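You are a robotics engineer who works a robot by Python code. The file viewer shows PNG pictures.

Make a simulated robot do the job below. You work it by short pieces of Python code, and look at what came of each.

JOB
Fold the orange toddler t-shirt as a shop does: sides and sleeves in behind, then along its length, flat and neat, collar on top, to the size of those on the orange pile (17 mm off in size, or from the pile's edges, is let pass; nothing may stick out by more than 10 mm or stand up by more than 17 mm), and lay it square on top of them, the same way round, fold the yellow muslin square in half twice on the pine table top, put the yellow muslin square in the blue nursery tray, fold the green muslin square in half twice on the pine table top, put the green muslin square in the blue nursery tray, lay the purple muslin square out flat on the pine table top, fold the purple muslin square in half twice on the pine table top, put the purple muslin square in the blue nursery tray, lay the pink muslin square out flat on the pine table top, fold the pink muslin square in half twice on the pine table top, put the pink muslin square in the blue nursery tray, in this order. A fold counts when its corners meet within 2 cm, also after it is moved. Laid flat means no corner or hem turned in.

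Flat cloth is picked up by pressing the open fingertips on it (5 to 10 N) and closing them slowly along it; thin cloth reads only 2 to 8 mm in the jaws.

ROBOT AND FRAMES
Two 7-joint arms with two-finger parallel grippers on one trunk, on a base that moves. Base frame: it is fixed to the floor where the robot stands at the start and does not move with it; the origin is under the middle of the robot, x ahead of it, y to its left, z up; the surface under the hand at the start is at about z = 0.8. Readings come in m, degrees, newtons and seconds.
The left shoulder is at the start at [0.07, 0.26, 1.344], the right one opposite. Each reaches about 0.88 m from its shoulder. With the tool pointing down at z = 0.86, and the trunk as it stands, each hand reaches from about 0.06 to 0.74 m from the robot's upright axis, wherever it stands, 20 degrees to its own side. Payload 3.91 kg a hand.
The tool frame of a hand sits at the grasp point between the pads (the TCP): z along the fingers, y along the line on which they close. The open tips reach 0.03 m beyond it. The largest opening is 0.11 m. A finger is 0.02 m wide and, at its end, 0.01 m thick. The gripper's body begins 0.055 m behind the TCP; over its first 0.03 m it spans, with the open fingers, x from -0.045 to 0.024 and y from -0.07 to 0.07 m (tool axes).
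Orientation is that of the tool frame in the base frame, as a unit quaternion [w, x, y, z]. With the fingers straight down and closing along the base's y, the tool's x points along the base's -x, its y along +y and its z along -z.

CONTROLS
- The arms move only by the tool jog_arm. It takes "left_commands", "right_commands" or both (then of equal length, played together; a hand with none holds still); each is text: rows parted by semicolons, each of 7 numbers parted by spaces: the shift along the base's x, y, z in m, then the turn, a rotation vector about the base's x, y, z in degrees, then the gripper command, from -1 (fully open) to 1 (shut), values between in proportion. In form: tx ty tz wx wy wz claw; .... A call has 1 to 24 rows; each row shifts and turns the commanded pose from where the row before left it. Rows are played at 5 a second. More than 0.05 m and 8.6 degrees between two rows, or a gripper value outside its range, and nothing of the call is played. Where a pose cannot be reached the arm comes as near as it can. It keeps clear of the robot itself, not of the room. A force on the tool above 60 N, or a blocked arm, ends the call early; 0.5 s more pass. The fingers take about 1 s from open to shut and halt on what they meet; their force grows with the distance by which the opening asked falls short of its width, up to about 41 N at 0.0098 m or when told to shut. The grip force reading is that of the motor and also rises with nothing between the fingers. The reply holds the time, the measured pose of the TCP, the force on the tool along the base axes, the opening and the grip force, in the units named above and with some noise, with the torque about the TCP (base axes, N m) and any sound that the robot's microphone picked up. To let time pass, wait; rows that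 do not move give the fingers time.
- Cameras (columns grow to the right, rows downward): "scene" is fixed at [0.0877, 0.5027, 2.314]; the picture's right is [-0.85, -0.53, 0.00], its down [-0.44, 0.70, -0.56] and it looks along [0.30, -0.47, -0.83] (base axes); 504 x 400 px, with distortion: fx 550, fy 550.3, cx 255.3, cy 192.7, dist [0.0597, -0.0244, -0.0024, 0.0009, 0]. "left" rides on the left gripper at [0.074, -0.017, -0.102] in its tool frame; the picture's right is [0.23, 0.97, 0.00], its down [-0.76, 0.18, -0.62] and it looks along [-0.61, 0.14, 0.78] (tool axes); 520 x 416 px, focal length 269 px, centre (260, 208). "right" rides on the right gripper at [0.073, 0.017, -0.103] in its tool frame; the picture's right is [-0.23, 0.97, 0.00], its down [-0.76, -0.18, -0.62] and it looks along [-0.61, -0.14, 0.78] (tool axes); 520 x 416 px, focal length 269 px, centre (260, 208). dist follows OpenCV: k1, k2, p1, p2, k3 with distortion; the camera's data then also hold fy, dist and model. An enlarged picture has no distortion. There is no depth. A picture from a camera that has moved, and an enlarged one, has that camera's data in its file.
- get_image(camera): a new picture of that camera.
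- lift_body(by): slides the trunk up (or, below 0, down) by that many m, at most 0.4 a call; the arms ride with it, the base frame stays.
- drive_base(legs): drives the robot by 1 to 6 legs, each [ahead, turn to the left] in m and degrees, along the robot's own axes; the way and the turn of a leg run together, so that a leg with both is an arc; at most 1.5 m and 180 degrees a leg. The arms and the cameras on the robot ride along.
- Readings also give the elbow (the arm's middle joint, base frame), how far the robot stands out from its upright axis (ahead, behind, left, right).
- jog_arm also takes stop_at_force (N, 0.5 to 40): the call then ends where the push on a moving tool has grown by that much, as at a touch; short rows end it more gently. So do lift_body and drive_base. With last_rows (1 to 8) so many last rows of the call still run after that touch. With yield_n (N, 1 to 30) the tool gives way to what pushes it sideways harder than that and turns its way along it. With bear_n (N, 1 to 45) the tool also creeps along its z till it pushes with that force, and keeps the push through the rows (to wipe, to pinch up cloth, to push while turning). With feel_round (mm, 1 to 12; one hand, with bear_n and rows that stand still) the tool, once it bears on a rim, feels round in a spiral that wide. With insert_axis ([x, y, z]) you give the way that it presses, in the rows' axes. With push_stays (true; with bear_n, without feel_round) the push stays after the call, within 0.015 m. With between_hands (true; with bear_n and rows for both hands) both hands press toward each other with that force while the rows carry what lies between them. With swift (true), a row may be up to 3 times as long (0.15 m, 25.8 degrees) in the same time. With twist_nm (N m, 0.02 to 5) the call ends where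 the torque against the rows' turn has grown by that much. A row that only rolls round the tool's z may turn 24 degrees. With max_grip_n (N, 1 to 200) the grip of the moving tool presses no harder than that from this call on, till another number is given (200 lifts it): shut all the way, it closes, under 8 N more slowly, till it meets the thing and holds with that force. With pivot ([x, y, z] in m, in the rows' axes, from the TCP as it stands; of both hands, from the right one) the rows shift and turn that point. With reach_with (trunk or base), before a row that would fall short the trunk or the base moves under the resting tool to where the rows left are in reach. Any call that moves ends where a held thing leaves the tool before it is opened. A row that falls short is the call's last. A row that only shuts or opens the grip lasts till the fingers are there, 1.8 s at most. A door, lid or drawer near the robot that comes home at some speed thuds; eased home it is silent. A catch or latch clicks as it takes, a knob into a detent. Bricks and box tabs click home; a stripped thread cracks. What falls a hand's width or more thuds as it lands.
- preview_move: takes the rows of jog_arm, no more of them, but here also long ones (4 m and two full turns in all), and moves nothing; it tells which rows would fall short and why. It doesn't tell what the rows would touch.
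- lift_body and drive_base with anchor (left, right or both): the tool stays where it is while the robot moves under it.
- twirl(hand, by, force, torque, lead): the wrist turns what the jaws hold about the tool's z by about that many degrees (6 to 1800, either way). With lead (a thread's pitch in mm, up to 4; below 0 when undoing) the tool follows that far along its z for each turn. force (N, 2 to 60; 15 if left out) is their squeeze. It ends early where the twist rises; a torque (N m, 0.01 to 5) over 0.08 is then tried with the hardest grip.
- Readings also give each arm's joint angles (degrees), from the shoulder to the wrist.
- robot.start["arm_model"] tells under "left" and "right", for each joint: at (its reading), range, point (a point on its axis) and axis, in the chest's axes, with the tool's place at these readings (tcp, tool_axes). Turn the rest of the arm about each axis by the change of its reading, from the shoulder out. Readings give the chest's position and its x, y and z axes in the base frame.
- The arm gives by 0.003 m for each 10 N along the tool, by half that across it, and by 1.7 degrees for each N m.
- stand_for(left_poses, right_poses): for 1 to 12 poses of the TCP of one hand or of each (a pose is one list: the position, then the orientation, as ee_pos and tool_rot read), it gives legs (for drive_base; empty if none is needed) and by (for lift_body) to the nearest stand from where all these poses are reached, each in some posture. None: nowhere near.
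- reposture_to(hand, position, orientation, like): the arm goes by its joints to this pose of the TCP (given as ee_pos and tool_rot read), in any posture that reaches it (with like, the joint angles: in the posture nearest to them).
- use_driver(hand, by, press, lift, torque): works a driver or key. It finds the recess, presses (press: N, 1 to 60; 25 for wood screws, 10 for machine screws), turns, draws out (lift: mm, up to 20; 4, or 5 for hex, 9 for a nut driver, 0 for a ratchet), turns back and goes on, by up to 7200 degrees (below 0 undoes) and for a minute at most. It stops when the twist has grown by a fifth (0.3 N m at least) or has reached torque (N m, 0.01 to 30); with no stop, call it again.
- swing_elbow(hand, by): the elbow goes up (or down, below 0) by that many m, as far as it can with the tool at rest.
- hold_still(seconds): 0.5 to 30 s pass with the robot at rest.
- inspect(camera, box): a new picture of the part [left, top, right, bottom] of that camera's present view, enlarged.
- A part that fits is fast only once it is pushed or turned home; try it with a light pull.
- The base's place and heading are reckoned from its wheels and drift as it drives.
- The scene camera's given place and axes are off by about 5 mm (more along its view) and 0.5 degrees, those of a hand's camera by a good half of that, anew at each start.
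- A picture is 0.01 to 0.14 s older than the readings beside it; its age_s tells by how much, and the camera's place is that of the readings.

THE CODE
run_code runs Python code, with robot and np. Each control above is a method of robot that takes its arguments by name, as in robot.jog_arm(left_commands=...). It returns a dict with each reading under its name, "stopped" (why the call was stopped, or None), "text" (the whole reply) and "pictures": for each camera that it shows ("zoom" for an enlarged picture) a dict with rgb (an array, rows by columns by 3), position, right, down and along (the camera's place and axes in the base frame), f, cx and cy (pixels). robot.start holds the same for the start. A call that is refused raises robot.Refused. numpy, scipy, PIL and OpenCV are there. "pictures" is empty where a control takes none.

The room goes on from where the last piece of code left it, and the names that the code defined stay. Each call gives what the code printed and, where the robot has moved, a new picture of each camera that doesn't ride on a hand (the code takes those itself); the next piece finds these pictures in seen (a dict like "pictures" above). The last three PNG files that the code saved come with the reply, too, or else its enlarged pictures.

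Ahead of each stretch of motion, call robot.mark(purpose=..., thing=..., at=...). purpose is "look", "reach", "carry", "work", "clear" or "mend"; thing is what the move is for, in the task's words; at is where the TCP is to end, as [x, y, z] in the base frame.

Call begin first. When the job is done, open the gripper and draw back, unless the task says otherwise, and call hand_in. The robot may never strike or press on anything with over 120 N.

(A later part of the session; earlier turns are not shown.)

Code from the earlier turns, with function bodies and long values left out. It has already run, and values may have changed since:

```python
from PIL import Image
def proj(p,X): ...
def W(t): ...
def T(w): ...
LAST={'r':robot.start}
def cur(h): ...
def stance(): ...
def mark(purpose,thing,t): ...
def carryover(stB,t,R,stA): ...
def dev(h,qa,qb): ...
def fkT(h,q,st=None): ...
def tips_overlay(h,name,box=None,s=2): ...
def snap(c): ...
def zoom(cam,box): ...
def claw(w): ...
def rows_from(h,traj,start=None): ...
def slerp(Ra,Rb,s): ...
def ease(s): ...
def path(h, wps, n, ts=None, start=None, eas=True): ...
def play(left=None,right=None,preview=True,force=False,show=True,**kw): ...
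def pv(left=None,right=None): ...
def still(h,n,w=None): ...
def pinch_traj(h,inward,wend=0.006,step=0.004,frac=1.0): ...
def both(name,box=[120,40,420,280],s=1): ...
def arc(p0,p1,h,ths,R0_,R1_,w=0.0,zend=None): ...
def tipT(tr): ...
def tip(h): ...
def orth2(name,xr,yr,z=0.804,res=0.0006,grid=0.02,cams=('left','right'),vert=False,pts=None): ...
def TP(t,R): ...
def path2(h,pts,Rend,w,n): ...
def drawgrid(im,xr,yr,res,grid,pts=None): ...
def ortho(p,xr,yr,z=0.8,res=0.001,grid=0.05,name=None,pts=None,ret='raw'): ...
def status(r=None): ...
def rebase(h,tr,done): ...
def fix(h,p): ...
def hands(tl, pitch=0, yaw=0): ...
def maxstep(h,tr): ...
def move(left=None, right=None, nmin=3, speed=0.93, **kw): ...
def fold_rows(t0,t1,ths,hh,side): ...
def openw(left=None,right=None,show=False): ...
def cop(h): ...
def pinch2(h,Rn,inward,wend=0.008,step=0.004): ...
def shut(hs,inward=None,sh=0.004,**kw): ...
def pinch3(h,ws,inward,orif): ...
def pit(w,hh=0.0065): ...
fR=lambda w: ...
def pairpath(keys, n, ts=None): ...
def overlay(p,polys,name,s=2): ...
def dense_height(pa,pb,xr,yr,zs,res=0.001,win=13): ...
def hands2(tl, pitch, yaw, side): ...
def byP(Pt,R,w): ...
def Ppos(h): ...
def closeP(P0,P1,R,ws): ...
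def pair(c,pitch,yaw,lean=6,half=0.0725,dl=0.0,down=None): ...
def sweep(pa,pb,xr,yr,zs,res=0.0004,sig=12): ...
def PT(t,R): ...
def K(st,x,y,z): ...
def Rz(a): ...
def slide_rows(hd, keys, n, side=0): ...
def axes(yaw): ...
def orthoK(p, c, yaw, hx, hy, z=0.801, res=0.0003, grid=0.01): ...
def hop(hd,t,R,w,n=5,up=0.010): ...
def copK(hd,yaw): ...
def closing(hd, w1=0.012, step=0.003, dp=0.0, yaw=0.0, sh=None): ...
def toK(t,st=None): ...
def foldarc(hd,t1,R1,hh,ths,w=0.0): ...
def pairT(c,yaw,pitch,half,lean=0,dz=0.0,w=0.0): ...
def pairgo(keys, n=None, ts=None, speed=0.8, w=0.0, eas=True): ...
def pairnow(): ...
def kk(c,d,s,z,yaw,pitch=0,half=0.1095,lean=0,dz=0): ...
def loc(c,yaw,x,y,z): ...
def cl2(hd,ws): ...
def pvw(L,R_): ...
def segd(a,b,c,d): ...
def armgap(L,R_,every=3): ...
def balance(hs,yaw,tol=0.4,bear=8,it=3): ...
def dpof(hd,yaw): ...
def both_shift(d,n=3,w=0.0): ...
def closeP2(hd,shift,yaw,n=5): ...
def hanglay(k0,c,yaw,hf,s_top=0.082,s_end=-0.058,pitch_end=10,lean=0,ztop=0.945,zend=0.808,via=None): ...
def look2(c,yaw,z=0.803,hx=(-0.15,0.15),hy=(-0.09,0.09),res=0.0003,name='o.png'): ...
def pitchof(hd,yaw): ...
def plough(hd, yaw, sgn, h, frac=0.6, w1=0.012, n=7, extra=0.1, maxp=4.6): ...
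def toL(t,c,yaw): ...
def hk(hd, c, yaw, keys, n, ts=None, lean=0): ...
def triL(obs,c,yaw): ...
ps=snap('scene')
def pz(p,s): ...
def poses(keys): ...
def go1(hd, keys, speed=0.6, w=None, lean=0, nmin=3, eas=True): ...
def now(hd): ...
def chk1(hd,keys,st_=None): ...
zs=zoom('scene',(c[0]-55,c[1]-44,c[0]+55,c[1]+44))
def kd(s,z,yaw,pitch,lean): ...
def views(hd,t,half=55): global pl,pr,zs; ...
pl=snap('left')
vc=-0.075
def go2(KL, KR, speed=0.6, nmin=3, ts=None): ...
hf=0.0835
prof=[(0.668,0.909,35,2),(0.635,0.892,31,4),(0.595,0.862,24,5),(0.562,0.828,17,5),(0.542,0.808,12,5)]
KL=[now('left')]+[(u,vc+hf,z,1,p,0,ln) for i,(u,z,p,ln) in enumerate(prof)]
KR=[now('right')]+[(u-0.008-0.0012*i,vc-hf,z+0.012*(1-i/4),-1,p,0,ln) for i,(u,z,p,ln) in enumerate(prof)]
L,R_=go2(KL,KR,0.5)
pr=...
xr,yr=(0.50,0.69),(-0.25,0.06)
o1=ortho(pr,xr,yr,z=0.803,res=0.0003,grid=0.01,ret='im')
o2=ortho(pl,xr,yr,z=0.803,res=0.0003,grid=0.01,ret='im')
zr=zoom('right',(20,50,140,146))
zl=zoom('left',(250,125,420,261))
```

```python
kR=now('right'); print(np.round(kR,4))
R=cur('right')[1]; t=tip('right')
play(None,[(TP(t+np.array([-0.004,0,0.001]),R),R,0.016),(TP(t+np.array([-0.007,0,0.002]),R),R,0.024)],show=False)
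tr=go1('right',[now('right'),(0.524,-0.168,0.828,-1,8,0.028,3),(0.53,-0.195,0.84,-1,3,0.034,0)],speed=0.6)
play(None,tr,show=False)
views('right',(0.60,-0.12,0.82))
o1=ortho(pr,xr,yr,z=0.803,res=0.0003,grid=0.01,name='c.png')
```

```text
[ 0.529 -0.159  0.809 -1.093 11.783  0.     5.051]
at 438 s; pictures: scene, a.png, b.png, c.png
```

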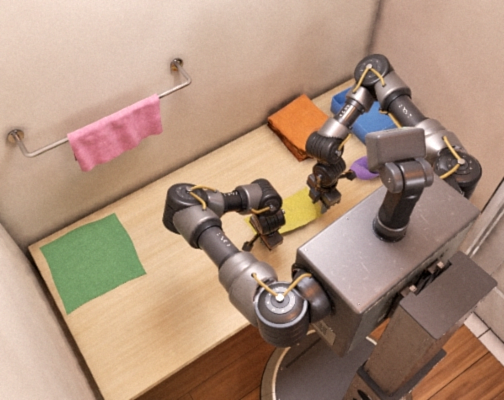

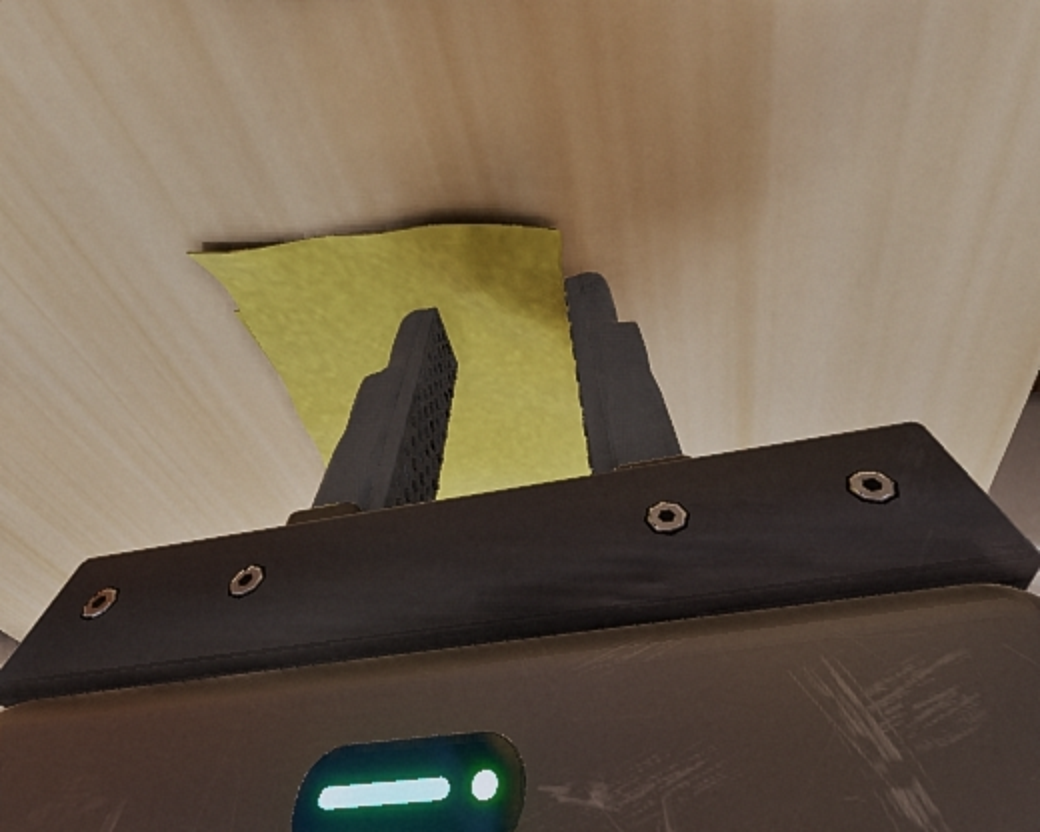

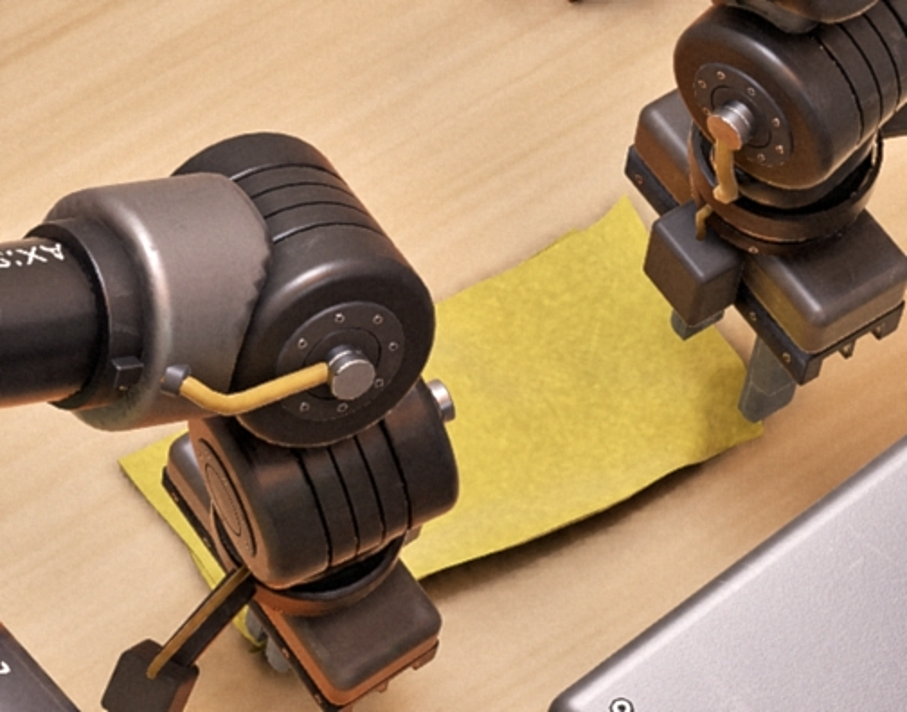

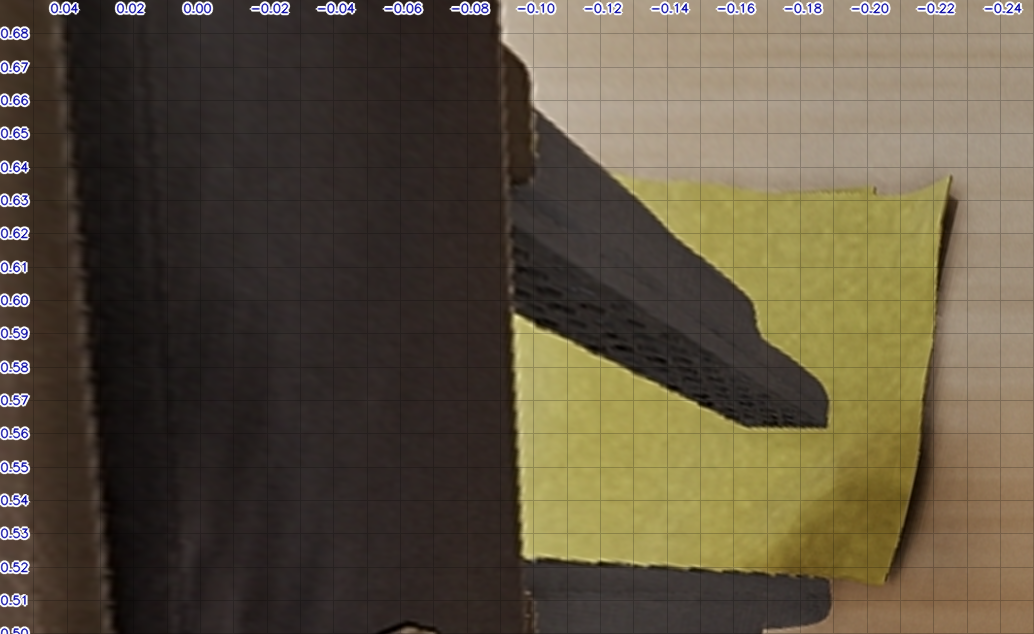

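```python
def zc(lean,g=0.0038): return 0.80+g+0.01*abs(np.sin(np.radians(lean)))
kL,kR=now('left'),now('right')
KL=[kL,(kL[0],kL[1],kL[2],kL[3],kL[4],0,9),(kL[0],kL[1],kL[2],kL[3],kL[4],0,12),(kL[0],kL[1],kL[2],kL[3],kL[4],0,12)]
KR=[kR,(0.565,-0.11,0.845,0,0,0.06,18),(0.582,-0.048,0.828,0,0,0.07,29),(0.583,-0.046,zc(30),0,0,0.07,30)]
L,R_=go2(KL,KR,0.7); print(len(L)); armgap(L,R_,4)
mark('mend','yellow muslin square',TP((0.575,-0.235,0.81),hands2(12,0,0,1)))
if play(L,R_):
    views('right',(0.60,-0.12,0.82))
    pl=snap('left'); Image.fromarray(pl['rgb']).resize((1040,832),Image.BICUBIC).save('c.png')
```

```text
8
0 wrist 0.228 fore 0.228 [  77.    4. -113.  107.  -67.  -31.   96.] [  84.   26. -115.  123.  -66.  -22.   99.]
4 wrist 0.230 fore 0.230 [  74.    9. -108.  109.  -65.  -34.   89.] [ 71.  30. -97. 111. -56. -17.  77.]
7 wrist 0.228 fore 0.228 [  72.   11. -106.  109.  -64.  -35.   86.] [ 61.  29. -89. 102. -51. -18.  64.]
t=439.6 stance [ 0.133 -0.04   4.701  1.271]
  l p [0.537 0.015 0.837] z [ 0.21 -0.2  -0.96] x [ 0.03  0.98 -0.2 ] w 0.0034 g 5.6 F [ 0.4 -0.   0. ] q [  79    8 -116  110  -56  -32   90] elb [0.55 0.28 1.18]
  r p [ 0.583 -0.06   0.835] z [-0.01  0.5  -0.87] x [-0.   -0.87 -0.5 ] w 0.0690 g 0.0 F [ 0.3  0.1 -0.4] q [  74   26 -111  104  -35  -13   72] elb [ 0.57 -0.41  1.16]
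at 440 s; pictures: scene, a.png, b.png, c.png
```

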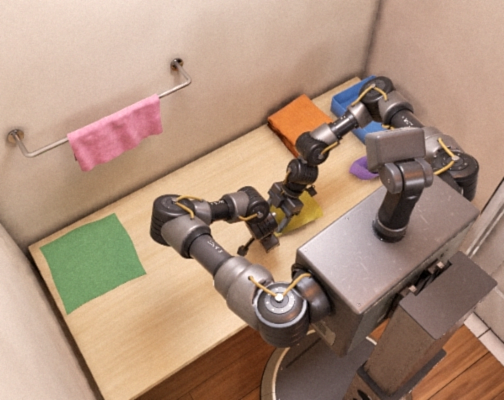

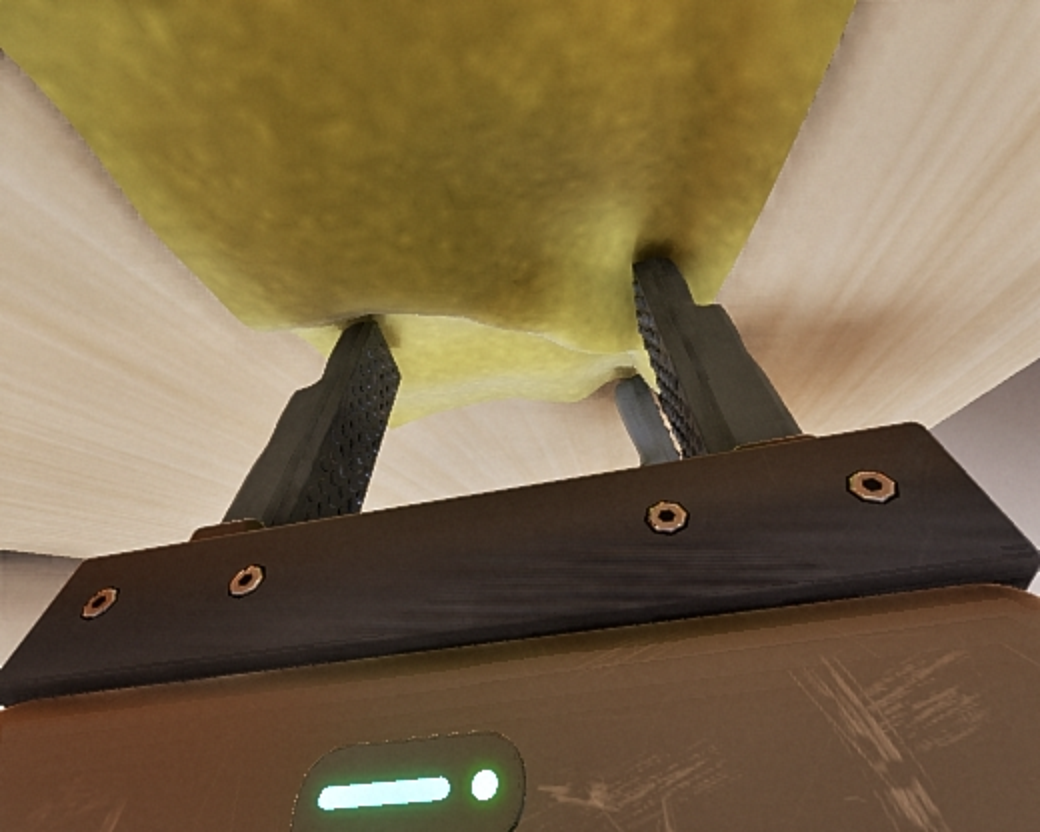

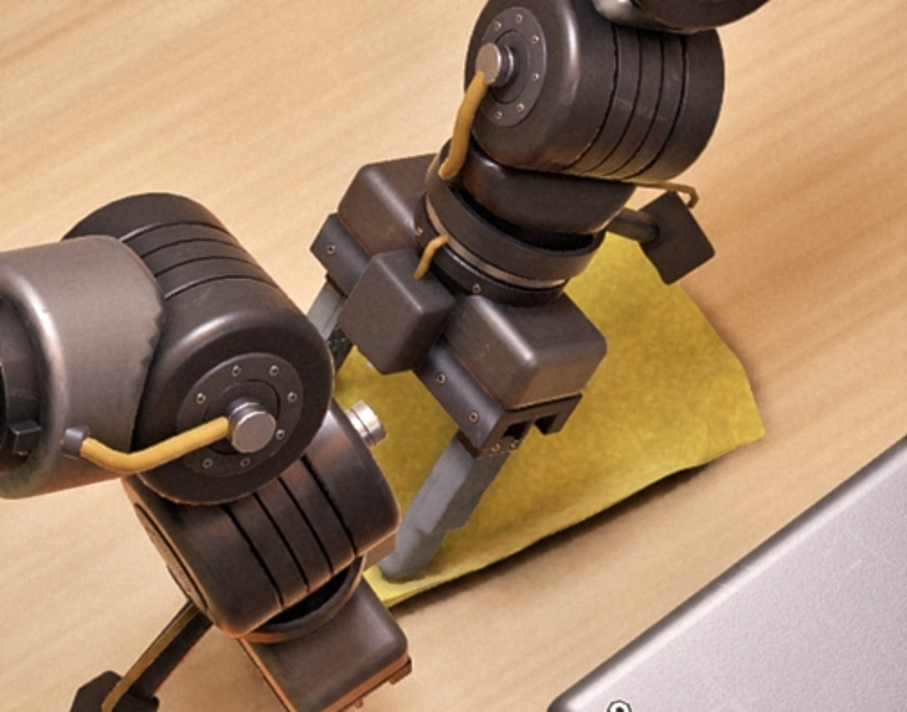

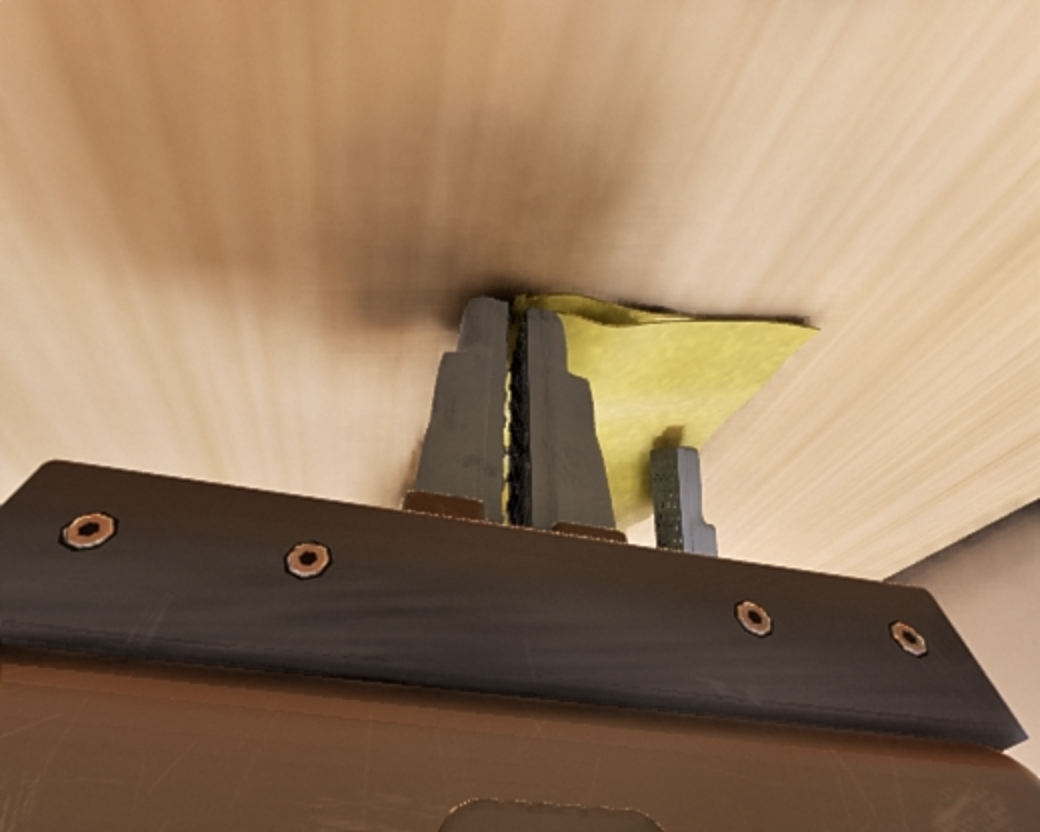

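```python
kR=now('right')
keys=[kR,(0.58,-0.10,zc(27),0,0,0.07,27),(0.576,-0.16,zc(22),0,0,0.07,22),(0.573,-0.215,zc(16),0,0,0.07,16),(0.573,-0.243,zc(13),0,0,0.07,13)]
tr=go1('right',keys,speed=0.4); print(len(tr))
R=hands2(5,0,0,1)
tr+=[(TP((0.573,-0.248,0.818),hands2(10,0,0,1)),hands2(10,0,0,1),0.07),(TP((0.575,-0.243,0.838),R),R,0.07)]
play(None,tr)
views('right',(0.60,-0.12,0.82))
o1=ortho(pr,xr,(-0.28,0.03),z=0.803,res=0.0003,grid=0.01,name='c.png')
```

```text
13
t=443.2 stance [ 0.133 -0.039  4.706  1.272]
  l p [0.537 0.015 0.837] z [ 0.21 -0.2  -0.96] x [ 0.03  0.98 -0.2 ] w 0.0032 g 4.8 F [ 0.   0.  -0.8] q [  79    8 -116  110  -55  -32   90] elb [0.55 0.28 1.18]
  r p [ 0.575 -0.246  0.867] z [ 0.    0.09 -1.  ] x [ 0.   -1.   -0.09] w 0.0690 g 0.1 F [ 0.6  0.5 -0.3] q [  88   37 -120  116  -57  -14   79] elb [ 0.56 -0.47  1.24]
at 443 s; pictures: scene, a.png, b.png, c.png
```

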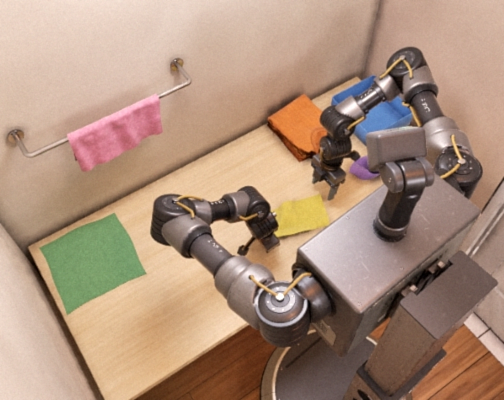

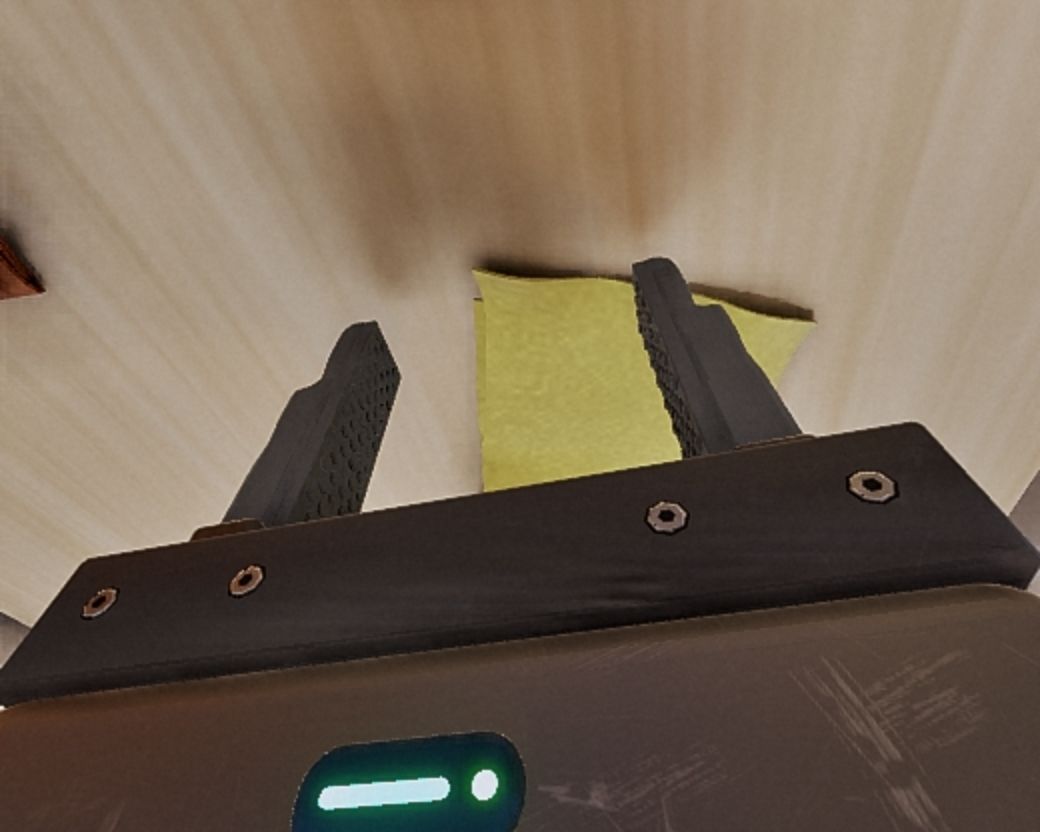

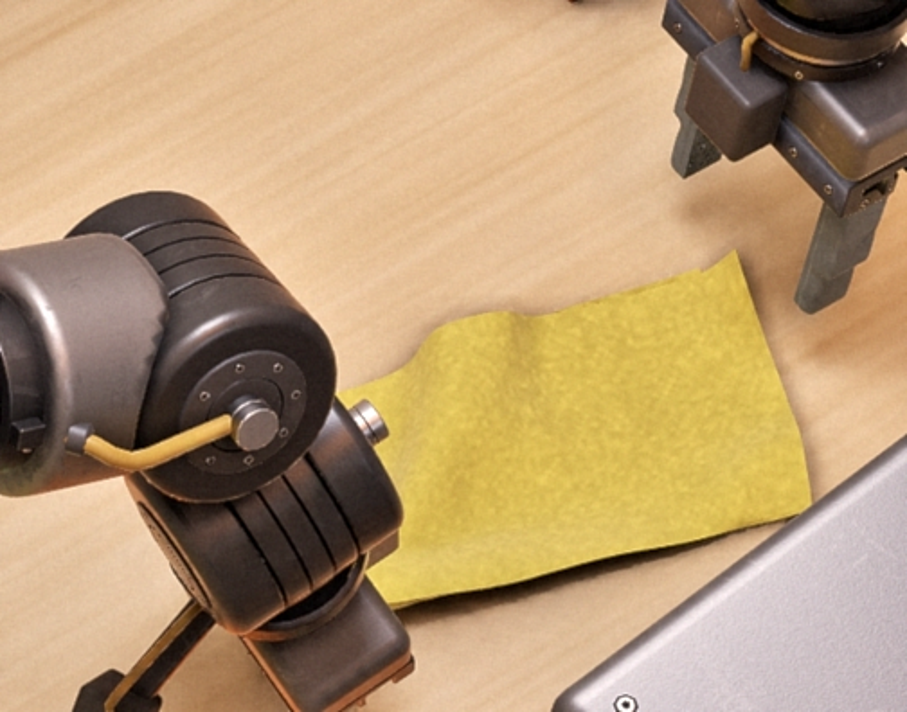

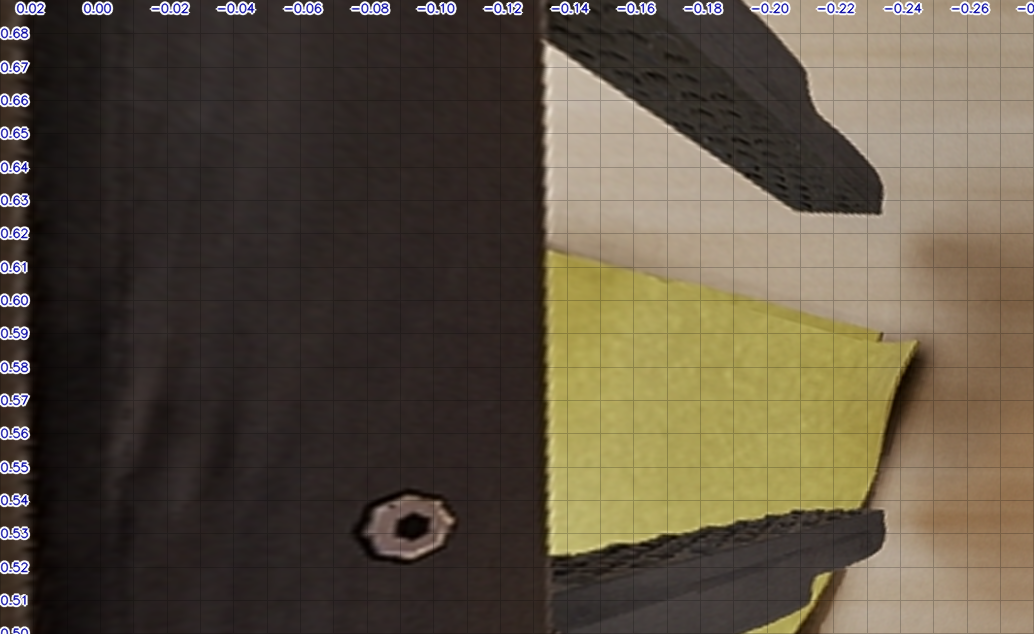

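```python
R=cur('left')[1]; t=tip('left')
mark('clear','yellow muslin square',TP((0.56,0.19,0.89),hands2(12,0,0,0)))
play([(TP(t+np.array([-0.005,0,0.001]),R),R,0.016),(TP(t+np.array([-0.010,0,0.002]),R),R,0.030)],None,show=False)
kL,kR=now('left'),now('right')
KL=[kL,(0.528,0.014,0.835,0,10,0.034,12),(0.545,0.09,0.875,0,4,0.04,10),(0.57,0.20,0.885,0,0,0.044,6)]
KR=[kR,(0.575,-0.235,0.85,12,0,0.07,4),(0.572,-0.17,0.875,45,0,0.07,2),(0.565,-0.11,0.875,77,0,0.07,0)]
L,R_=go2(KL,KR,0.85); print(len(L)); armgap(L,R_,4)
if play(L,R_):
    views('right',(0.57,-0.10,0.82))
    o1=ortho(pr,(0.46,0.68),(-0.26,0.05),z=0.803,res=0.0003,grid=0.01,name='c.png')
```

```text
14
0 wrist 0.328 fore 0.328 [  75.   10. -110.  112.  -63.  -34.   91.] [  83.   39. -111.  116.  -64.  -15.   76.]
4 wrist 0.314 fore 0.314 [  81.   13. -108.  117.  -64.  -25.   93.] [  87.   33. -112.  116.  -67.  -11.   61.]
8 wrist 0.309 fore 0.309 [  87.   24. -108.  117.  -64.  -14.   84.] [  91.   21. -114.  115.  -67.   -8.   43.]
12 wrist 0.329 fore 0.329 [  89.   33. -109.  114.  -66.   -7.   74.] [  91.   14. -115.  113.  -66.   -8.   27.]
13 wrist 0.333 fore 0.333 [  89.   34. -110.  113.  -66.   -6.   72.] [  91.   13. -115.  112.  -66.   -8.   25.]
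t=447.6 stance [ 0.133 -0.04   4.701  1.275]
  l p [0.57  0.202 0.914] z [ 0.01 -0.11 -0.99] x [-0.    0.99 -0.11] w 0.0431 g 0.1 F [ 0.8 -0.2 -0.5] q [  92   33 -115  113  -61   -6   73] elb [0.5  0.43 1.27]
  r p [ 0.565 -0.11   0.904] z [ 0.  0. -1.] x [ 0.98 -0.22  0.  ] w 0.0690 g 0.1 F [ 0.2 -0.4 -0.2] q [  94   11 -120  113  -61   -7   26] elb [ 0.6  -0.31  1.29]
at 448 s; pictures: scene, a.png, b.png, c.png
```

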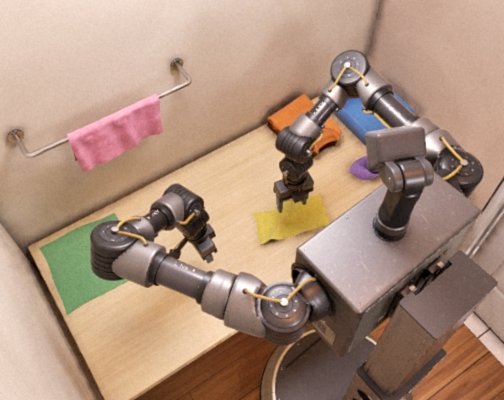

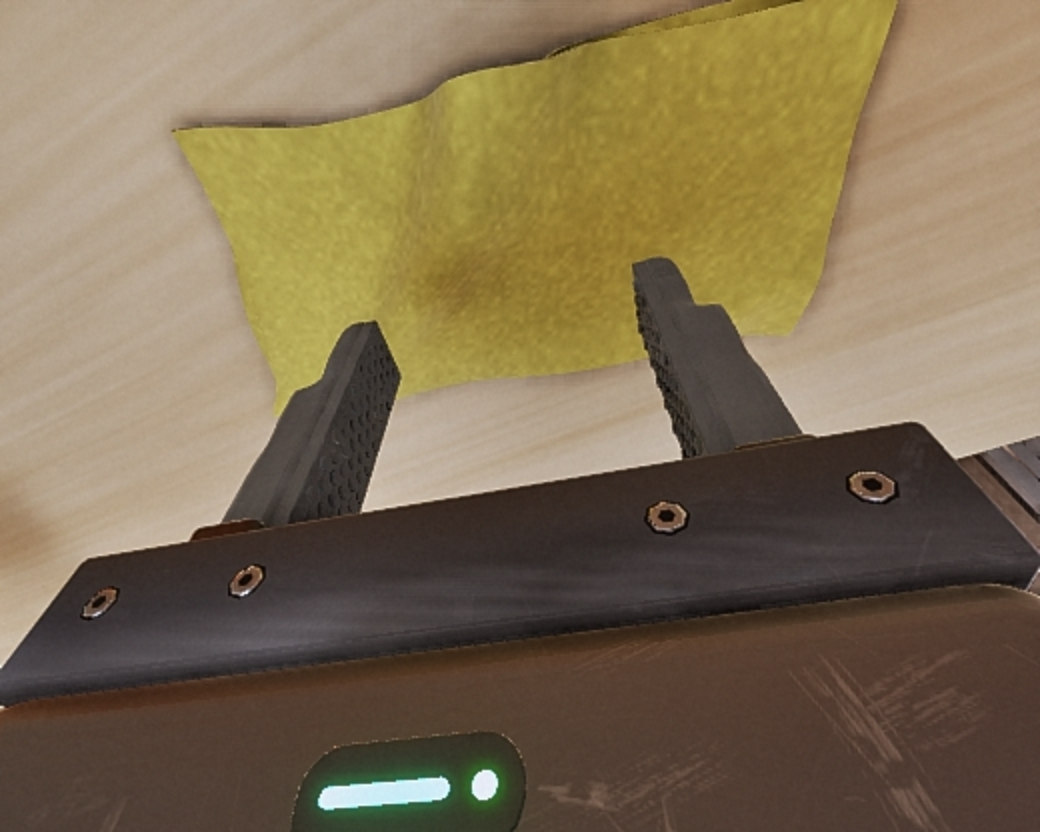

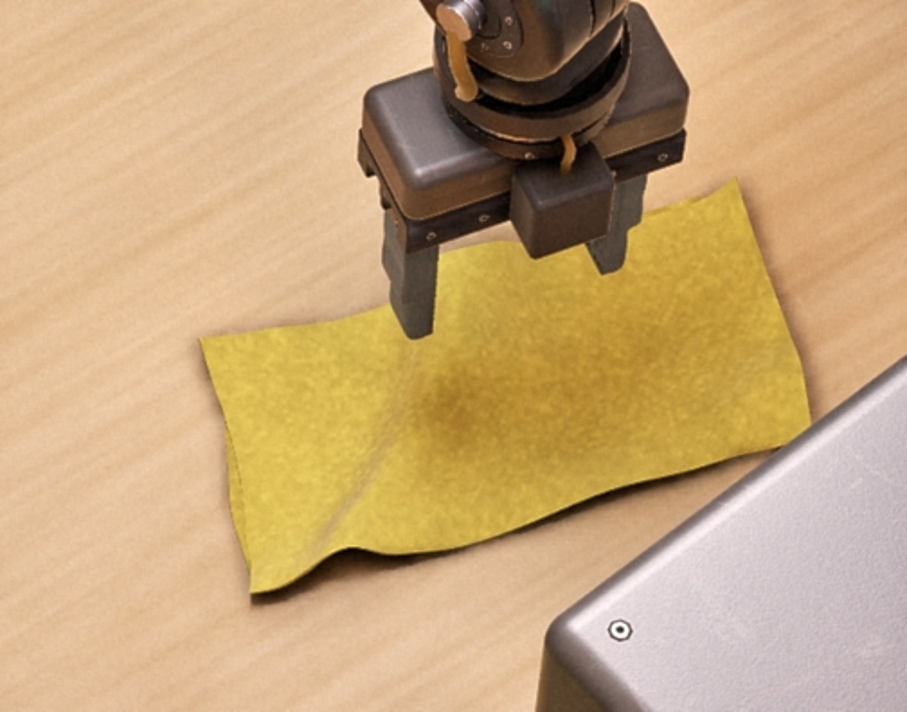

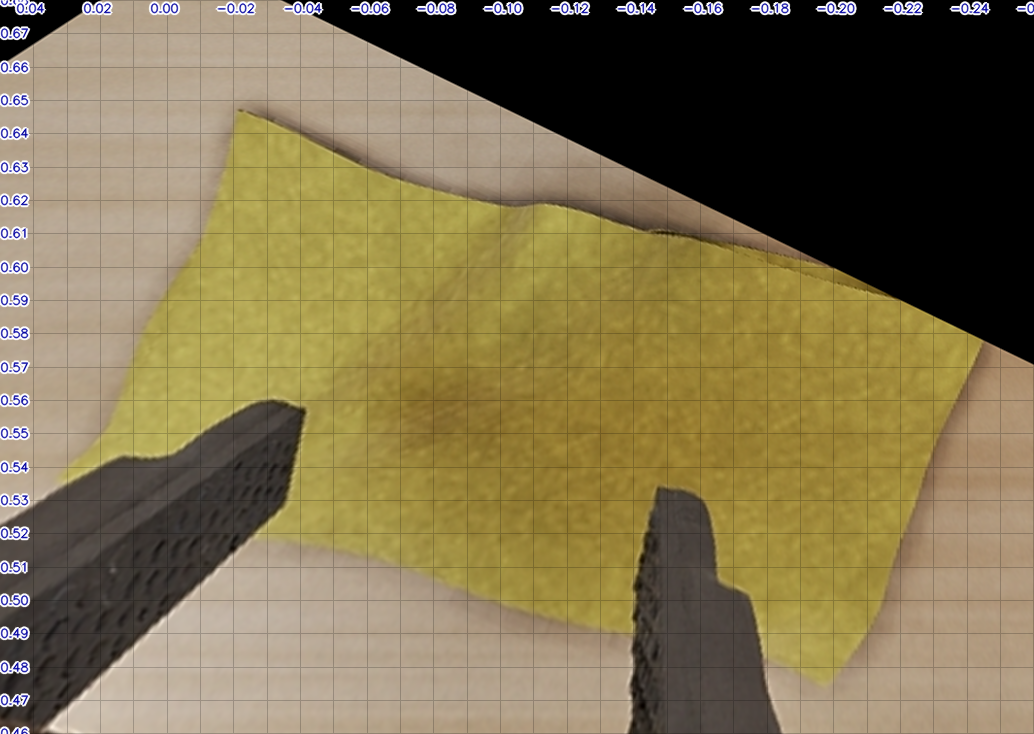

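```python
cP=np.array([0.563,-0.101,0]); yP=72
pr0=pr; zs0=zs
mark('work','yellow muslin square',TP((*cP[:2],0.803),hands2(0,0,yP,1)))
tr=go1('right',[now('right'),(0.5635,-0.102,0.825,yP,0,0.056,0),(*cP[:2],0.806,yP,0,0.056,0)],speed=0.6)
play(None,tr,show=False)
play(None,still('right',4),bear_n=10,show=False)
print(np.round(now('right'),4),T(LAST['r']['right_ft_force']).round(1),copK('right',yP))
balance(['right'],yP,tol=0.3,bear=10)
pr1=snap('right'); c=proj(ps,W(np.array([0.57,-0.10,0.82]))); bx=(c[0]-55,c[1]-44,c[0]+55,c[1]+44); zs1=zoom('scene',bx)
play(None,closing('right',0.034,0.0035,0,yP),bear_n=10,show=False)
print(np.round(now('right'),4),T(LAST['r']['right_ft_force']).round(1),copK('right',yP),LAST['r']['right_grip_width'])
views('right',(0.57,-0.10,0.82))
Image.fromarray(pr1['rgb']).resize((1040,832),Image.BICUBIC).save('c.png')
```

```text
[ 0.562 -0.101  0.802 71.802  0.     0.056  0.   ] [-0.2 -2.1 11.6] [0.006 0.001]
{'right': (array([0.006, 0.001]), 11.6)}
[ 0.562 -0.1    0.802 71.909  0.148  0.035 -0.066] [ 0.1  0.5 10. ] [-0.002  0.004] 0.0333
at 452 s; pictures: scene, a.png, b.png, c.png
```

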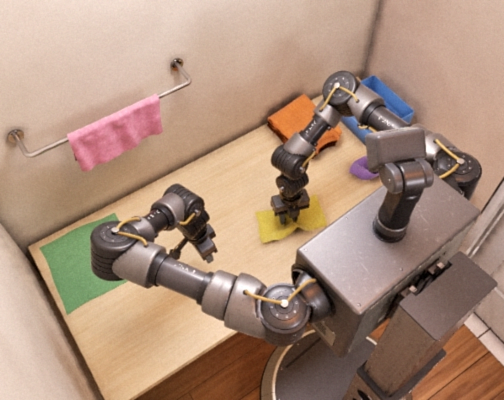

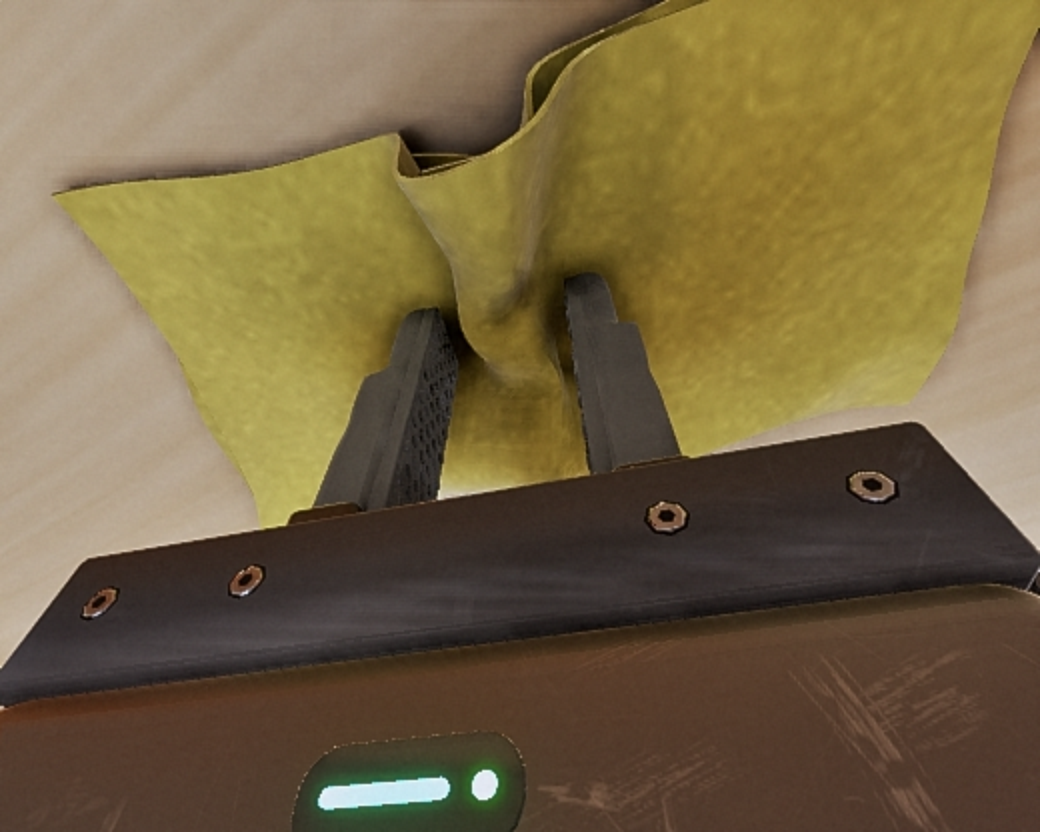

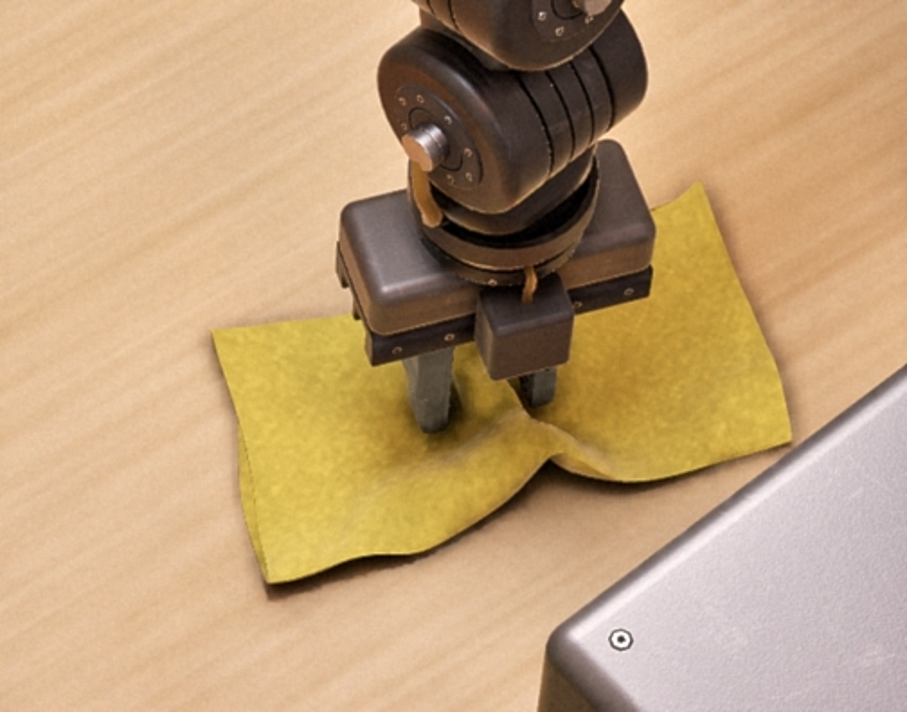

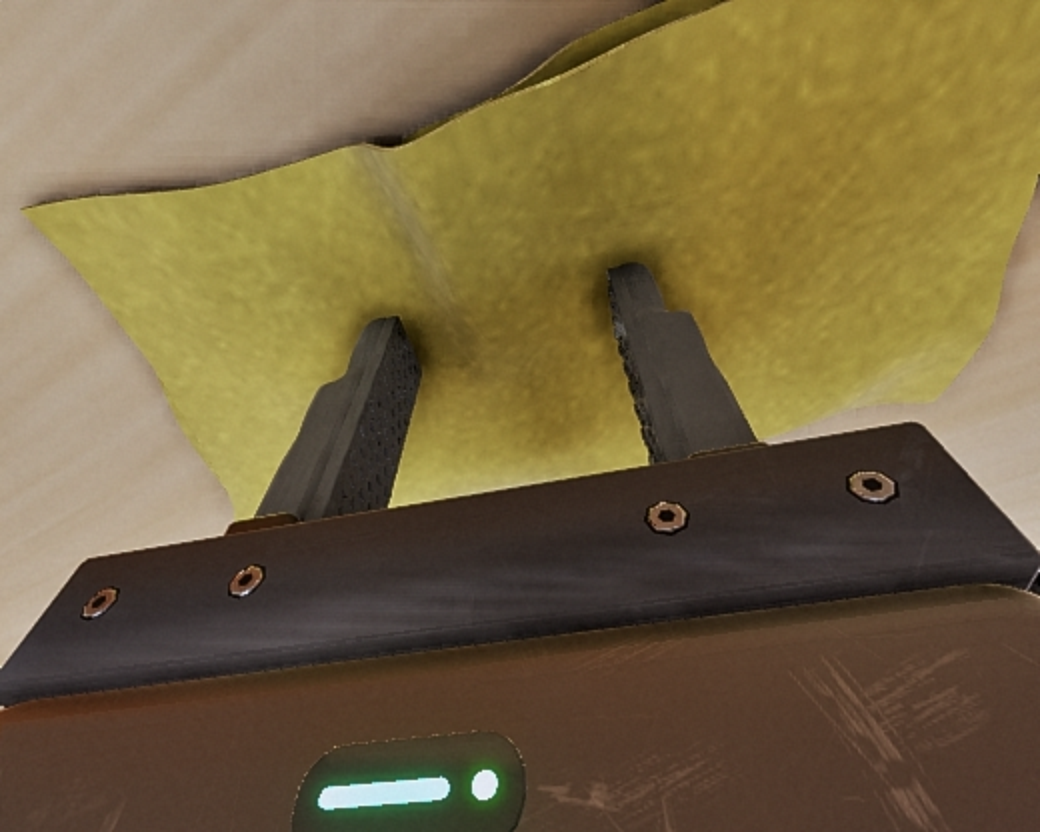

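```python
tr=closing('right',0.011,0.004,0,yP); p,R,_=tr[-1]
play(None,tr+[(p,R,0.0)],bear_n=9,show=False)
r=LAST['r']; print(np.round(now('right'),4),T(r['right_ft_force']).round(1),r['right_grip_width'],r['right_gripper_force'])
views('right',(0.57,-0.10,0.82))
```

```text
[ 0.562 -0.1    0.802 71.909 -0.107  0.    -0.041] [ 1.  -0.5  9.9] 0.0089 34.8
at 455 s; pictures: scene, a.png, b.png
```

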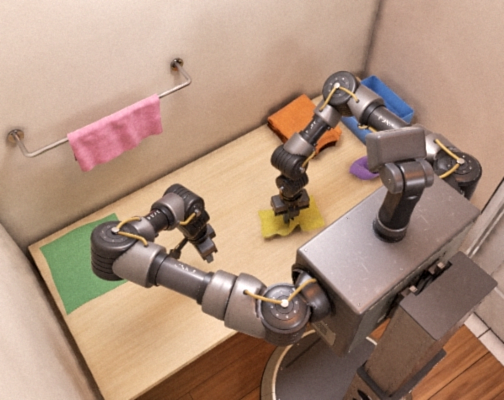

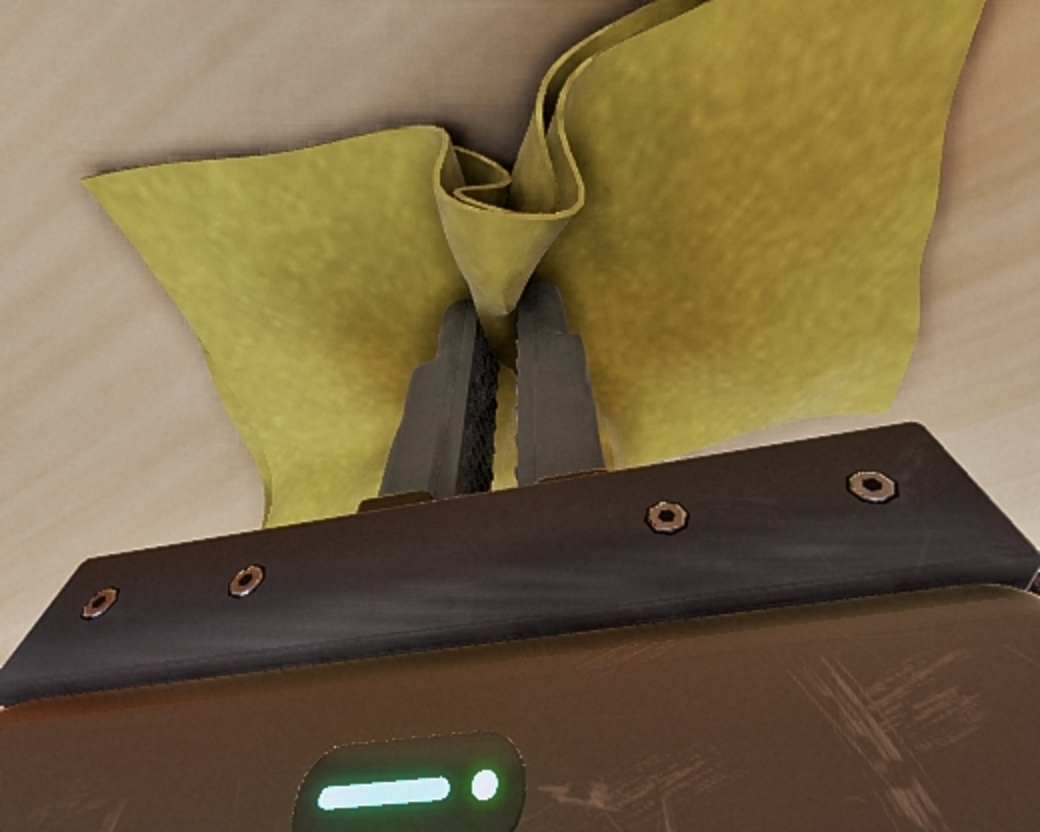

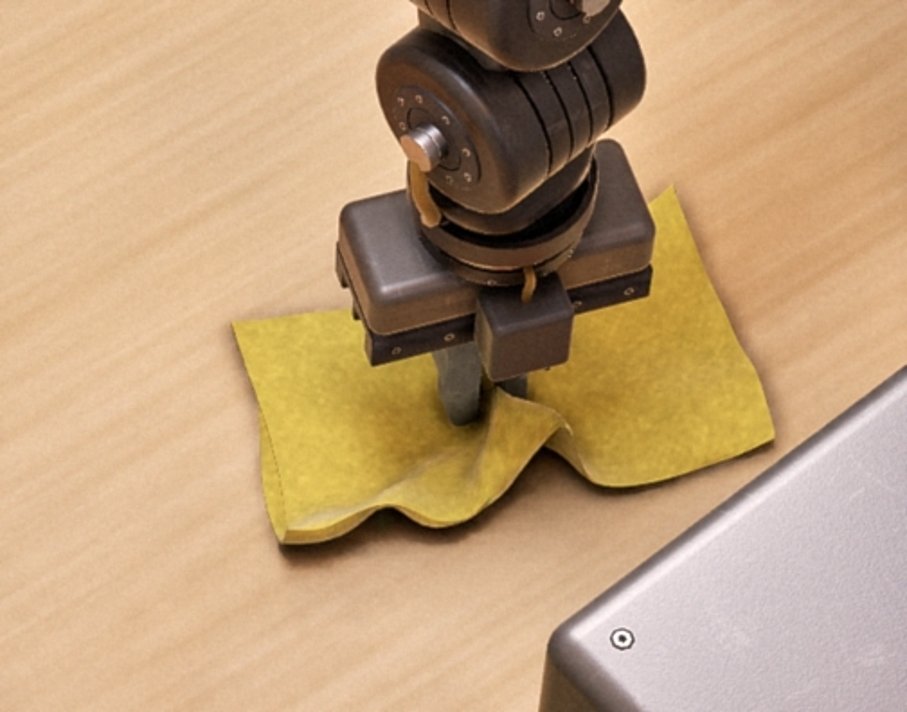

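```python
k0=now('right')
tr=go1('right',[k0,(0.567,-0.104,0.86,72,0,0,0),(0.585,-0.125,0.925,74,0,0,0)],speed=0.55)
play(None,tr)
views('right',(0.585,-0.12,0.87),half=40)
zl=snap('left'); Image.fromarray(zl['rgb']).resize((1040,832),Image.BICUBIC).save('c.png')
```

```text
t=456.9 stance [ 0.133 -0.04   4.701  1.272]
  l p [0.57  0.203 0.915] z [ 0.01 -0.11 -0.99] x [-0.    0.99 -0.11] w 0.0431 g 0.1 F [ 0.5  0.  -0.5] q [  92   33 -115  114  -61   -6   73] elb [0.5  0.43 1.27]
  r p [ 0.586 -0.126  0.952] z [ 0.  0. -1.] x [ 0.96 -0.28  0.  ] w 0.0086 g 33.4 F [ 0.1  0.  -0.8] q [ 100   15 -118  114  -63   -1   28] elb [ 0.6  -0.33  1.33]
at 458 s; pictures: scene, a.png, b.png, c.png
```

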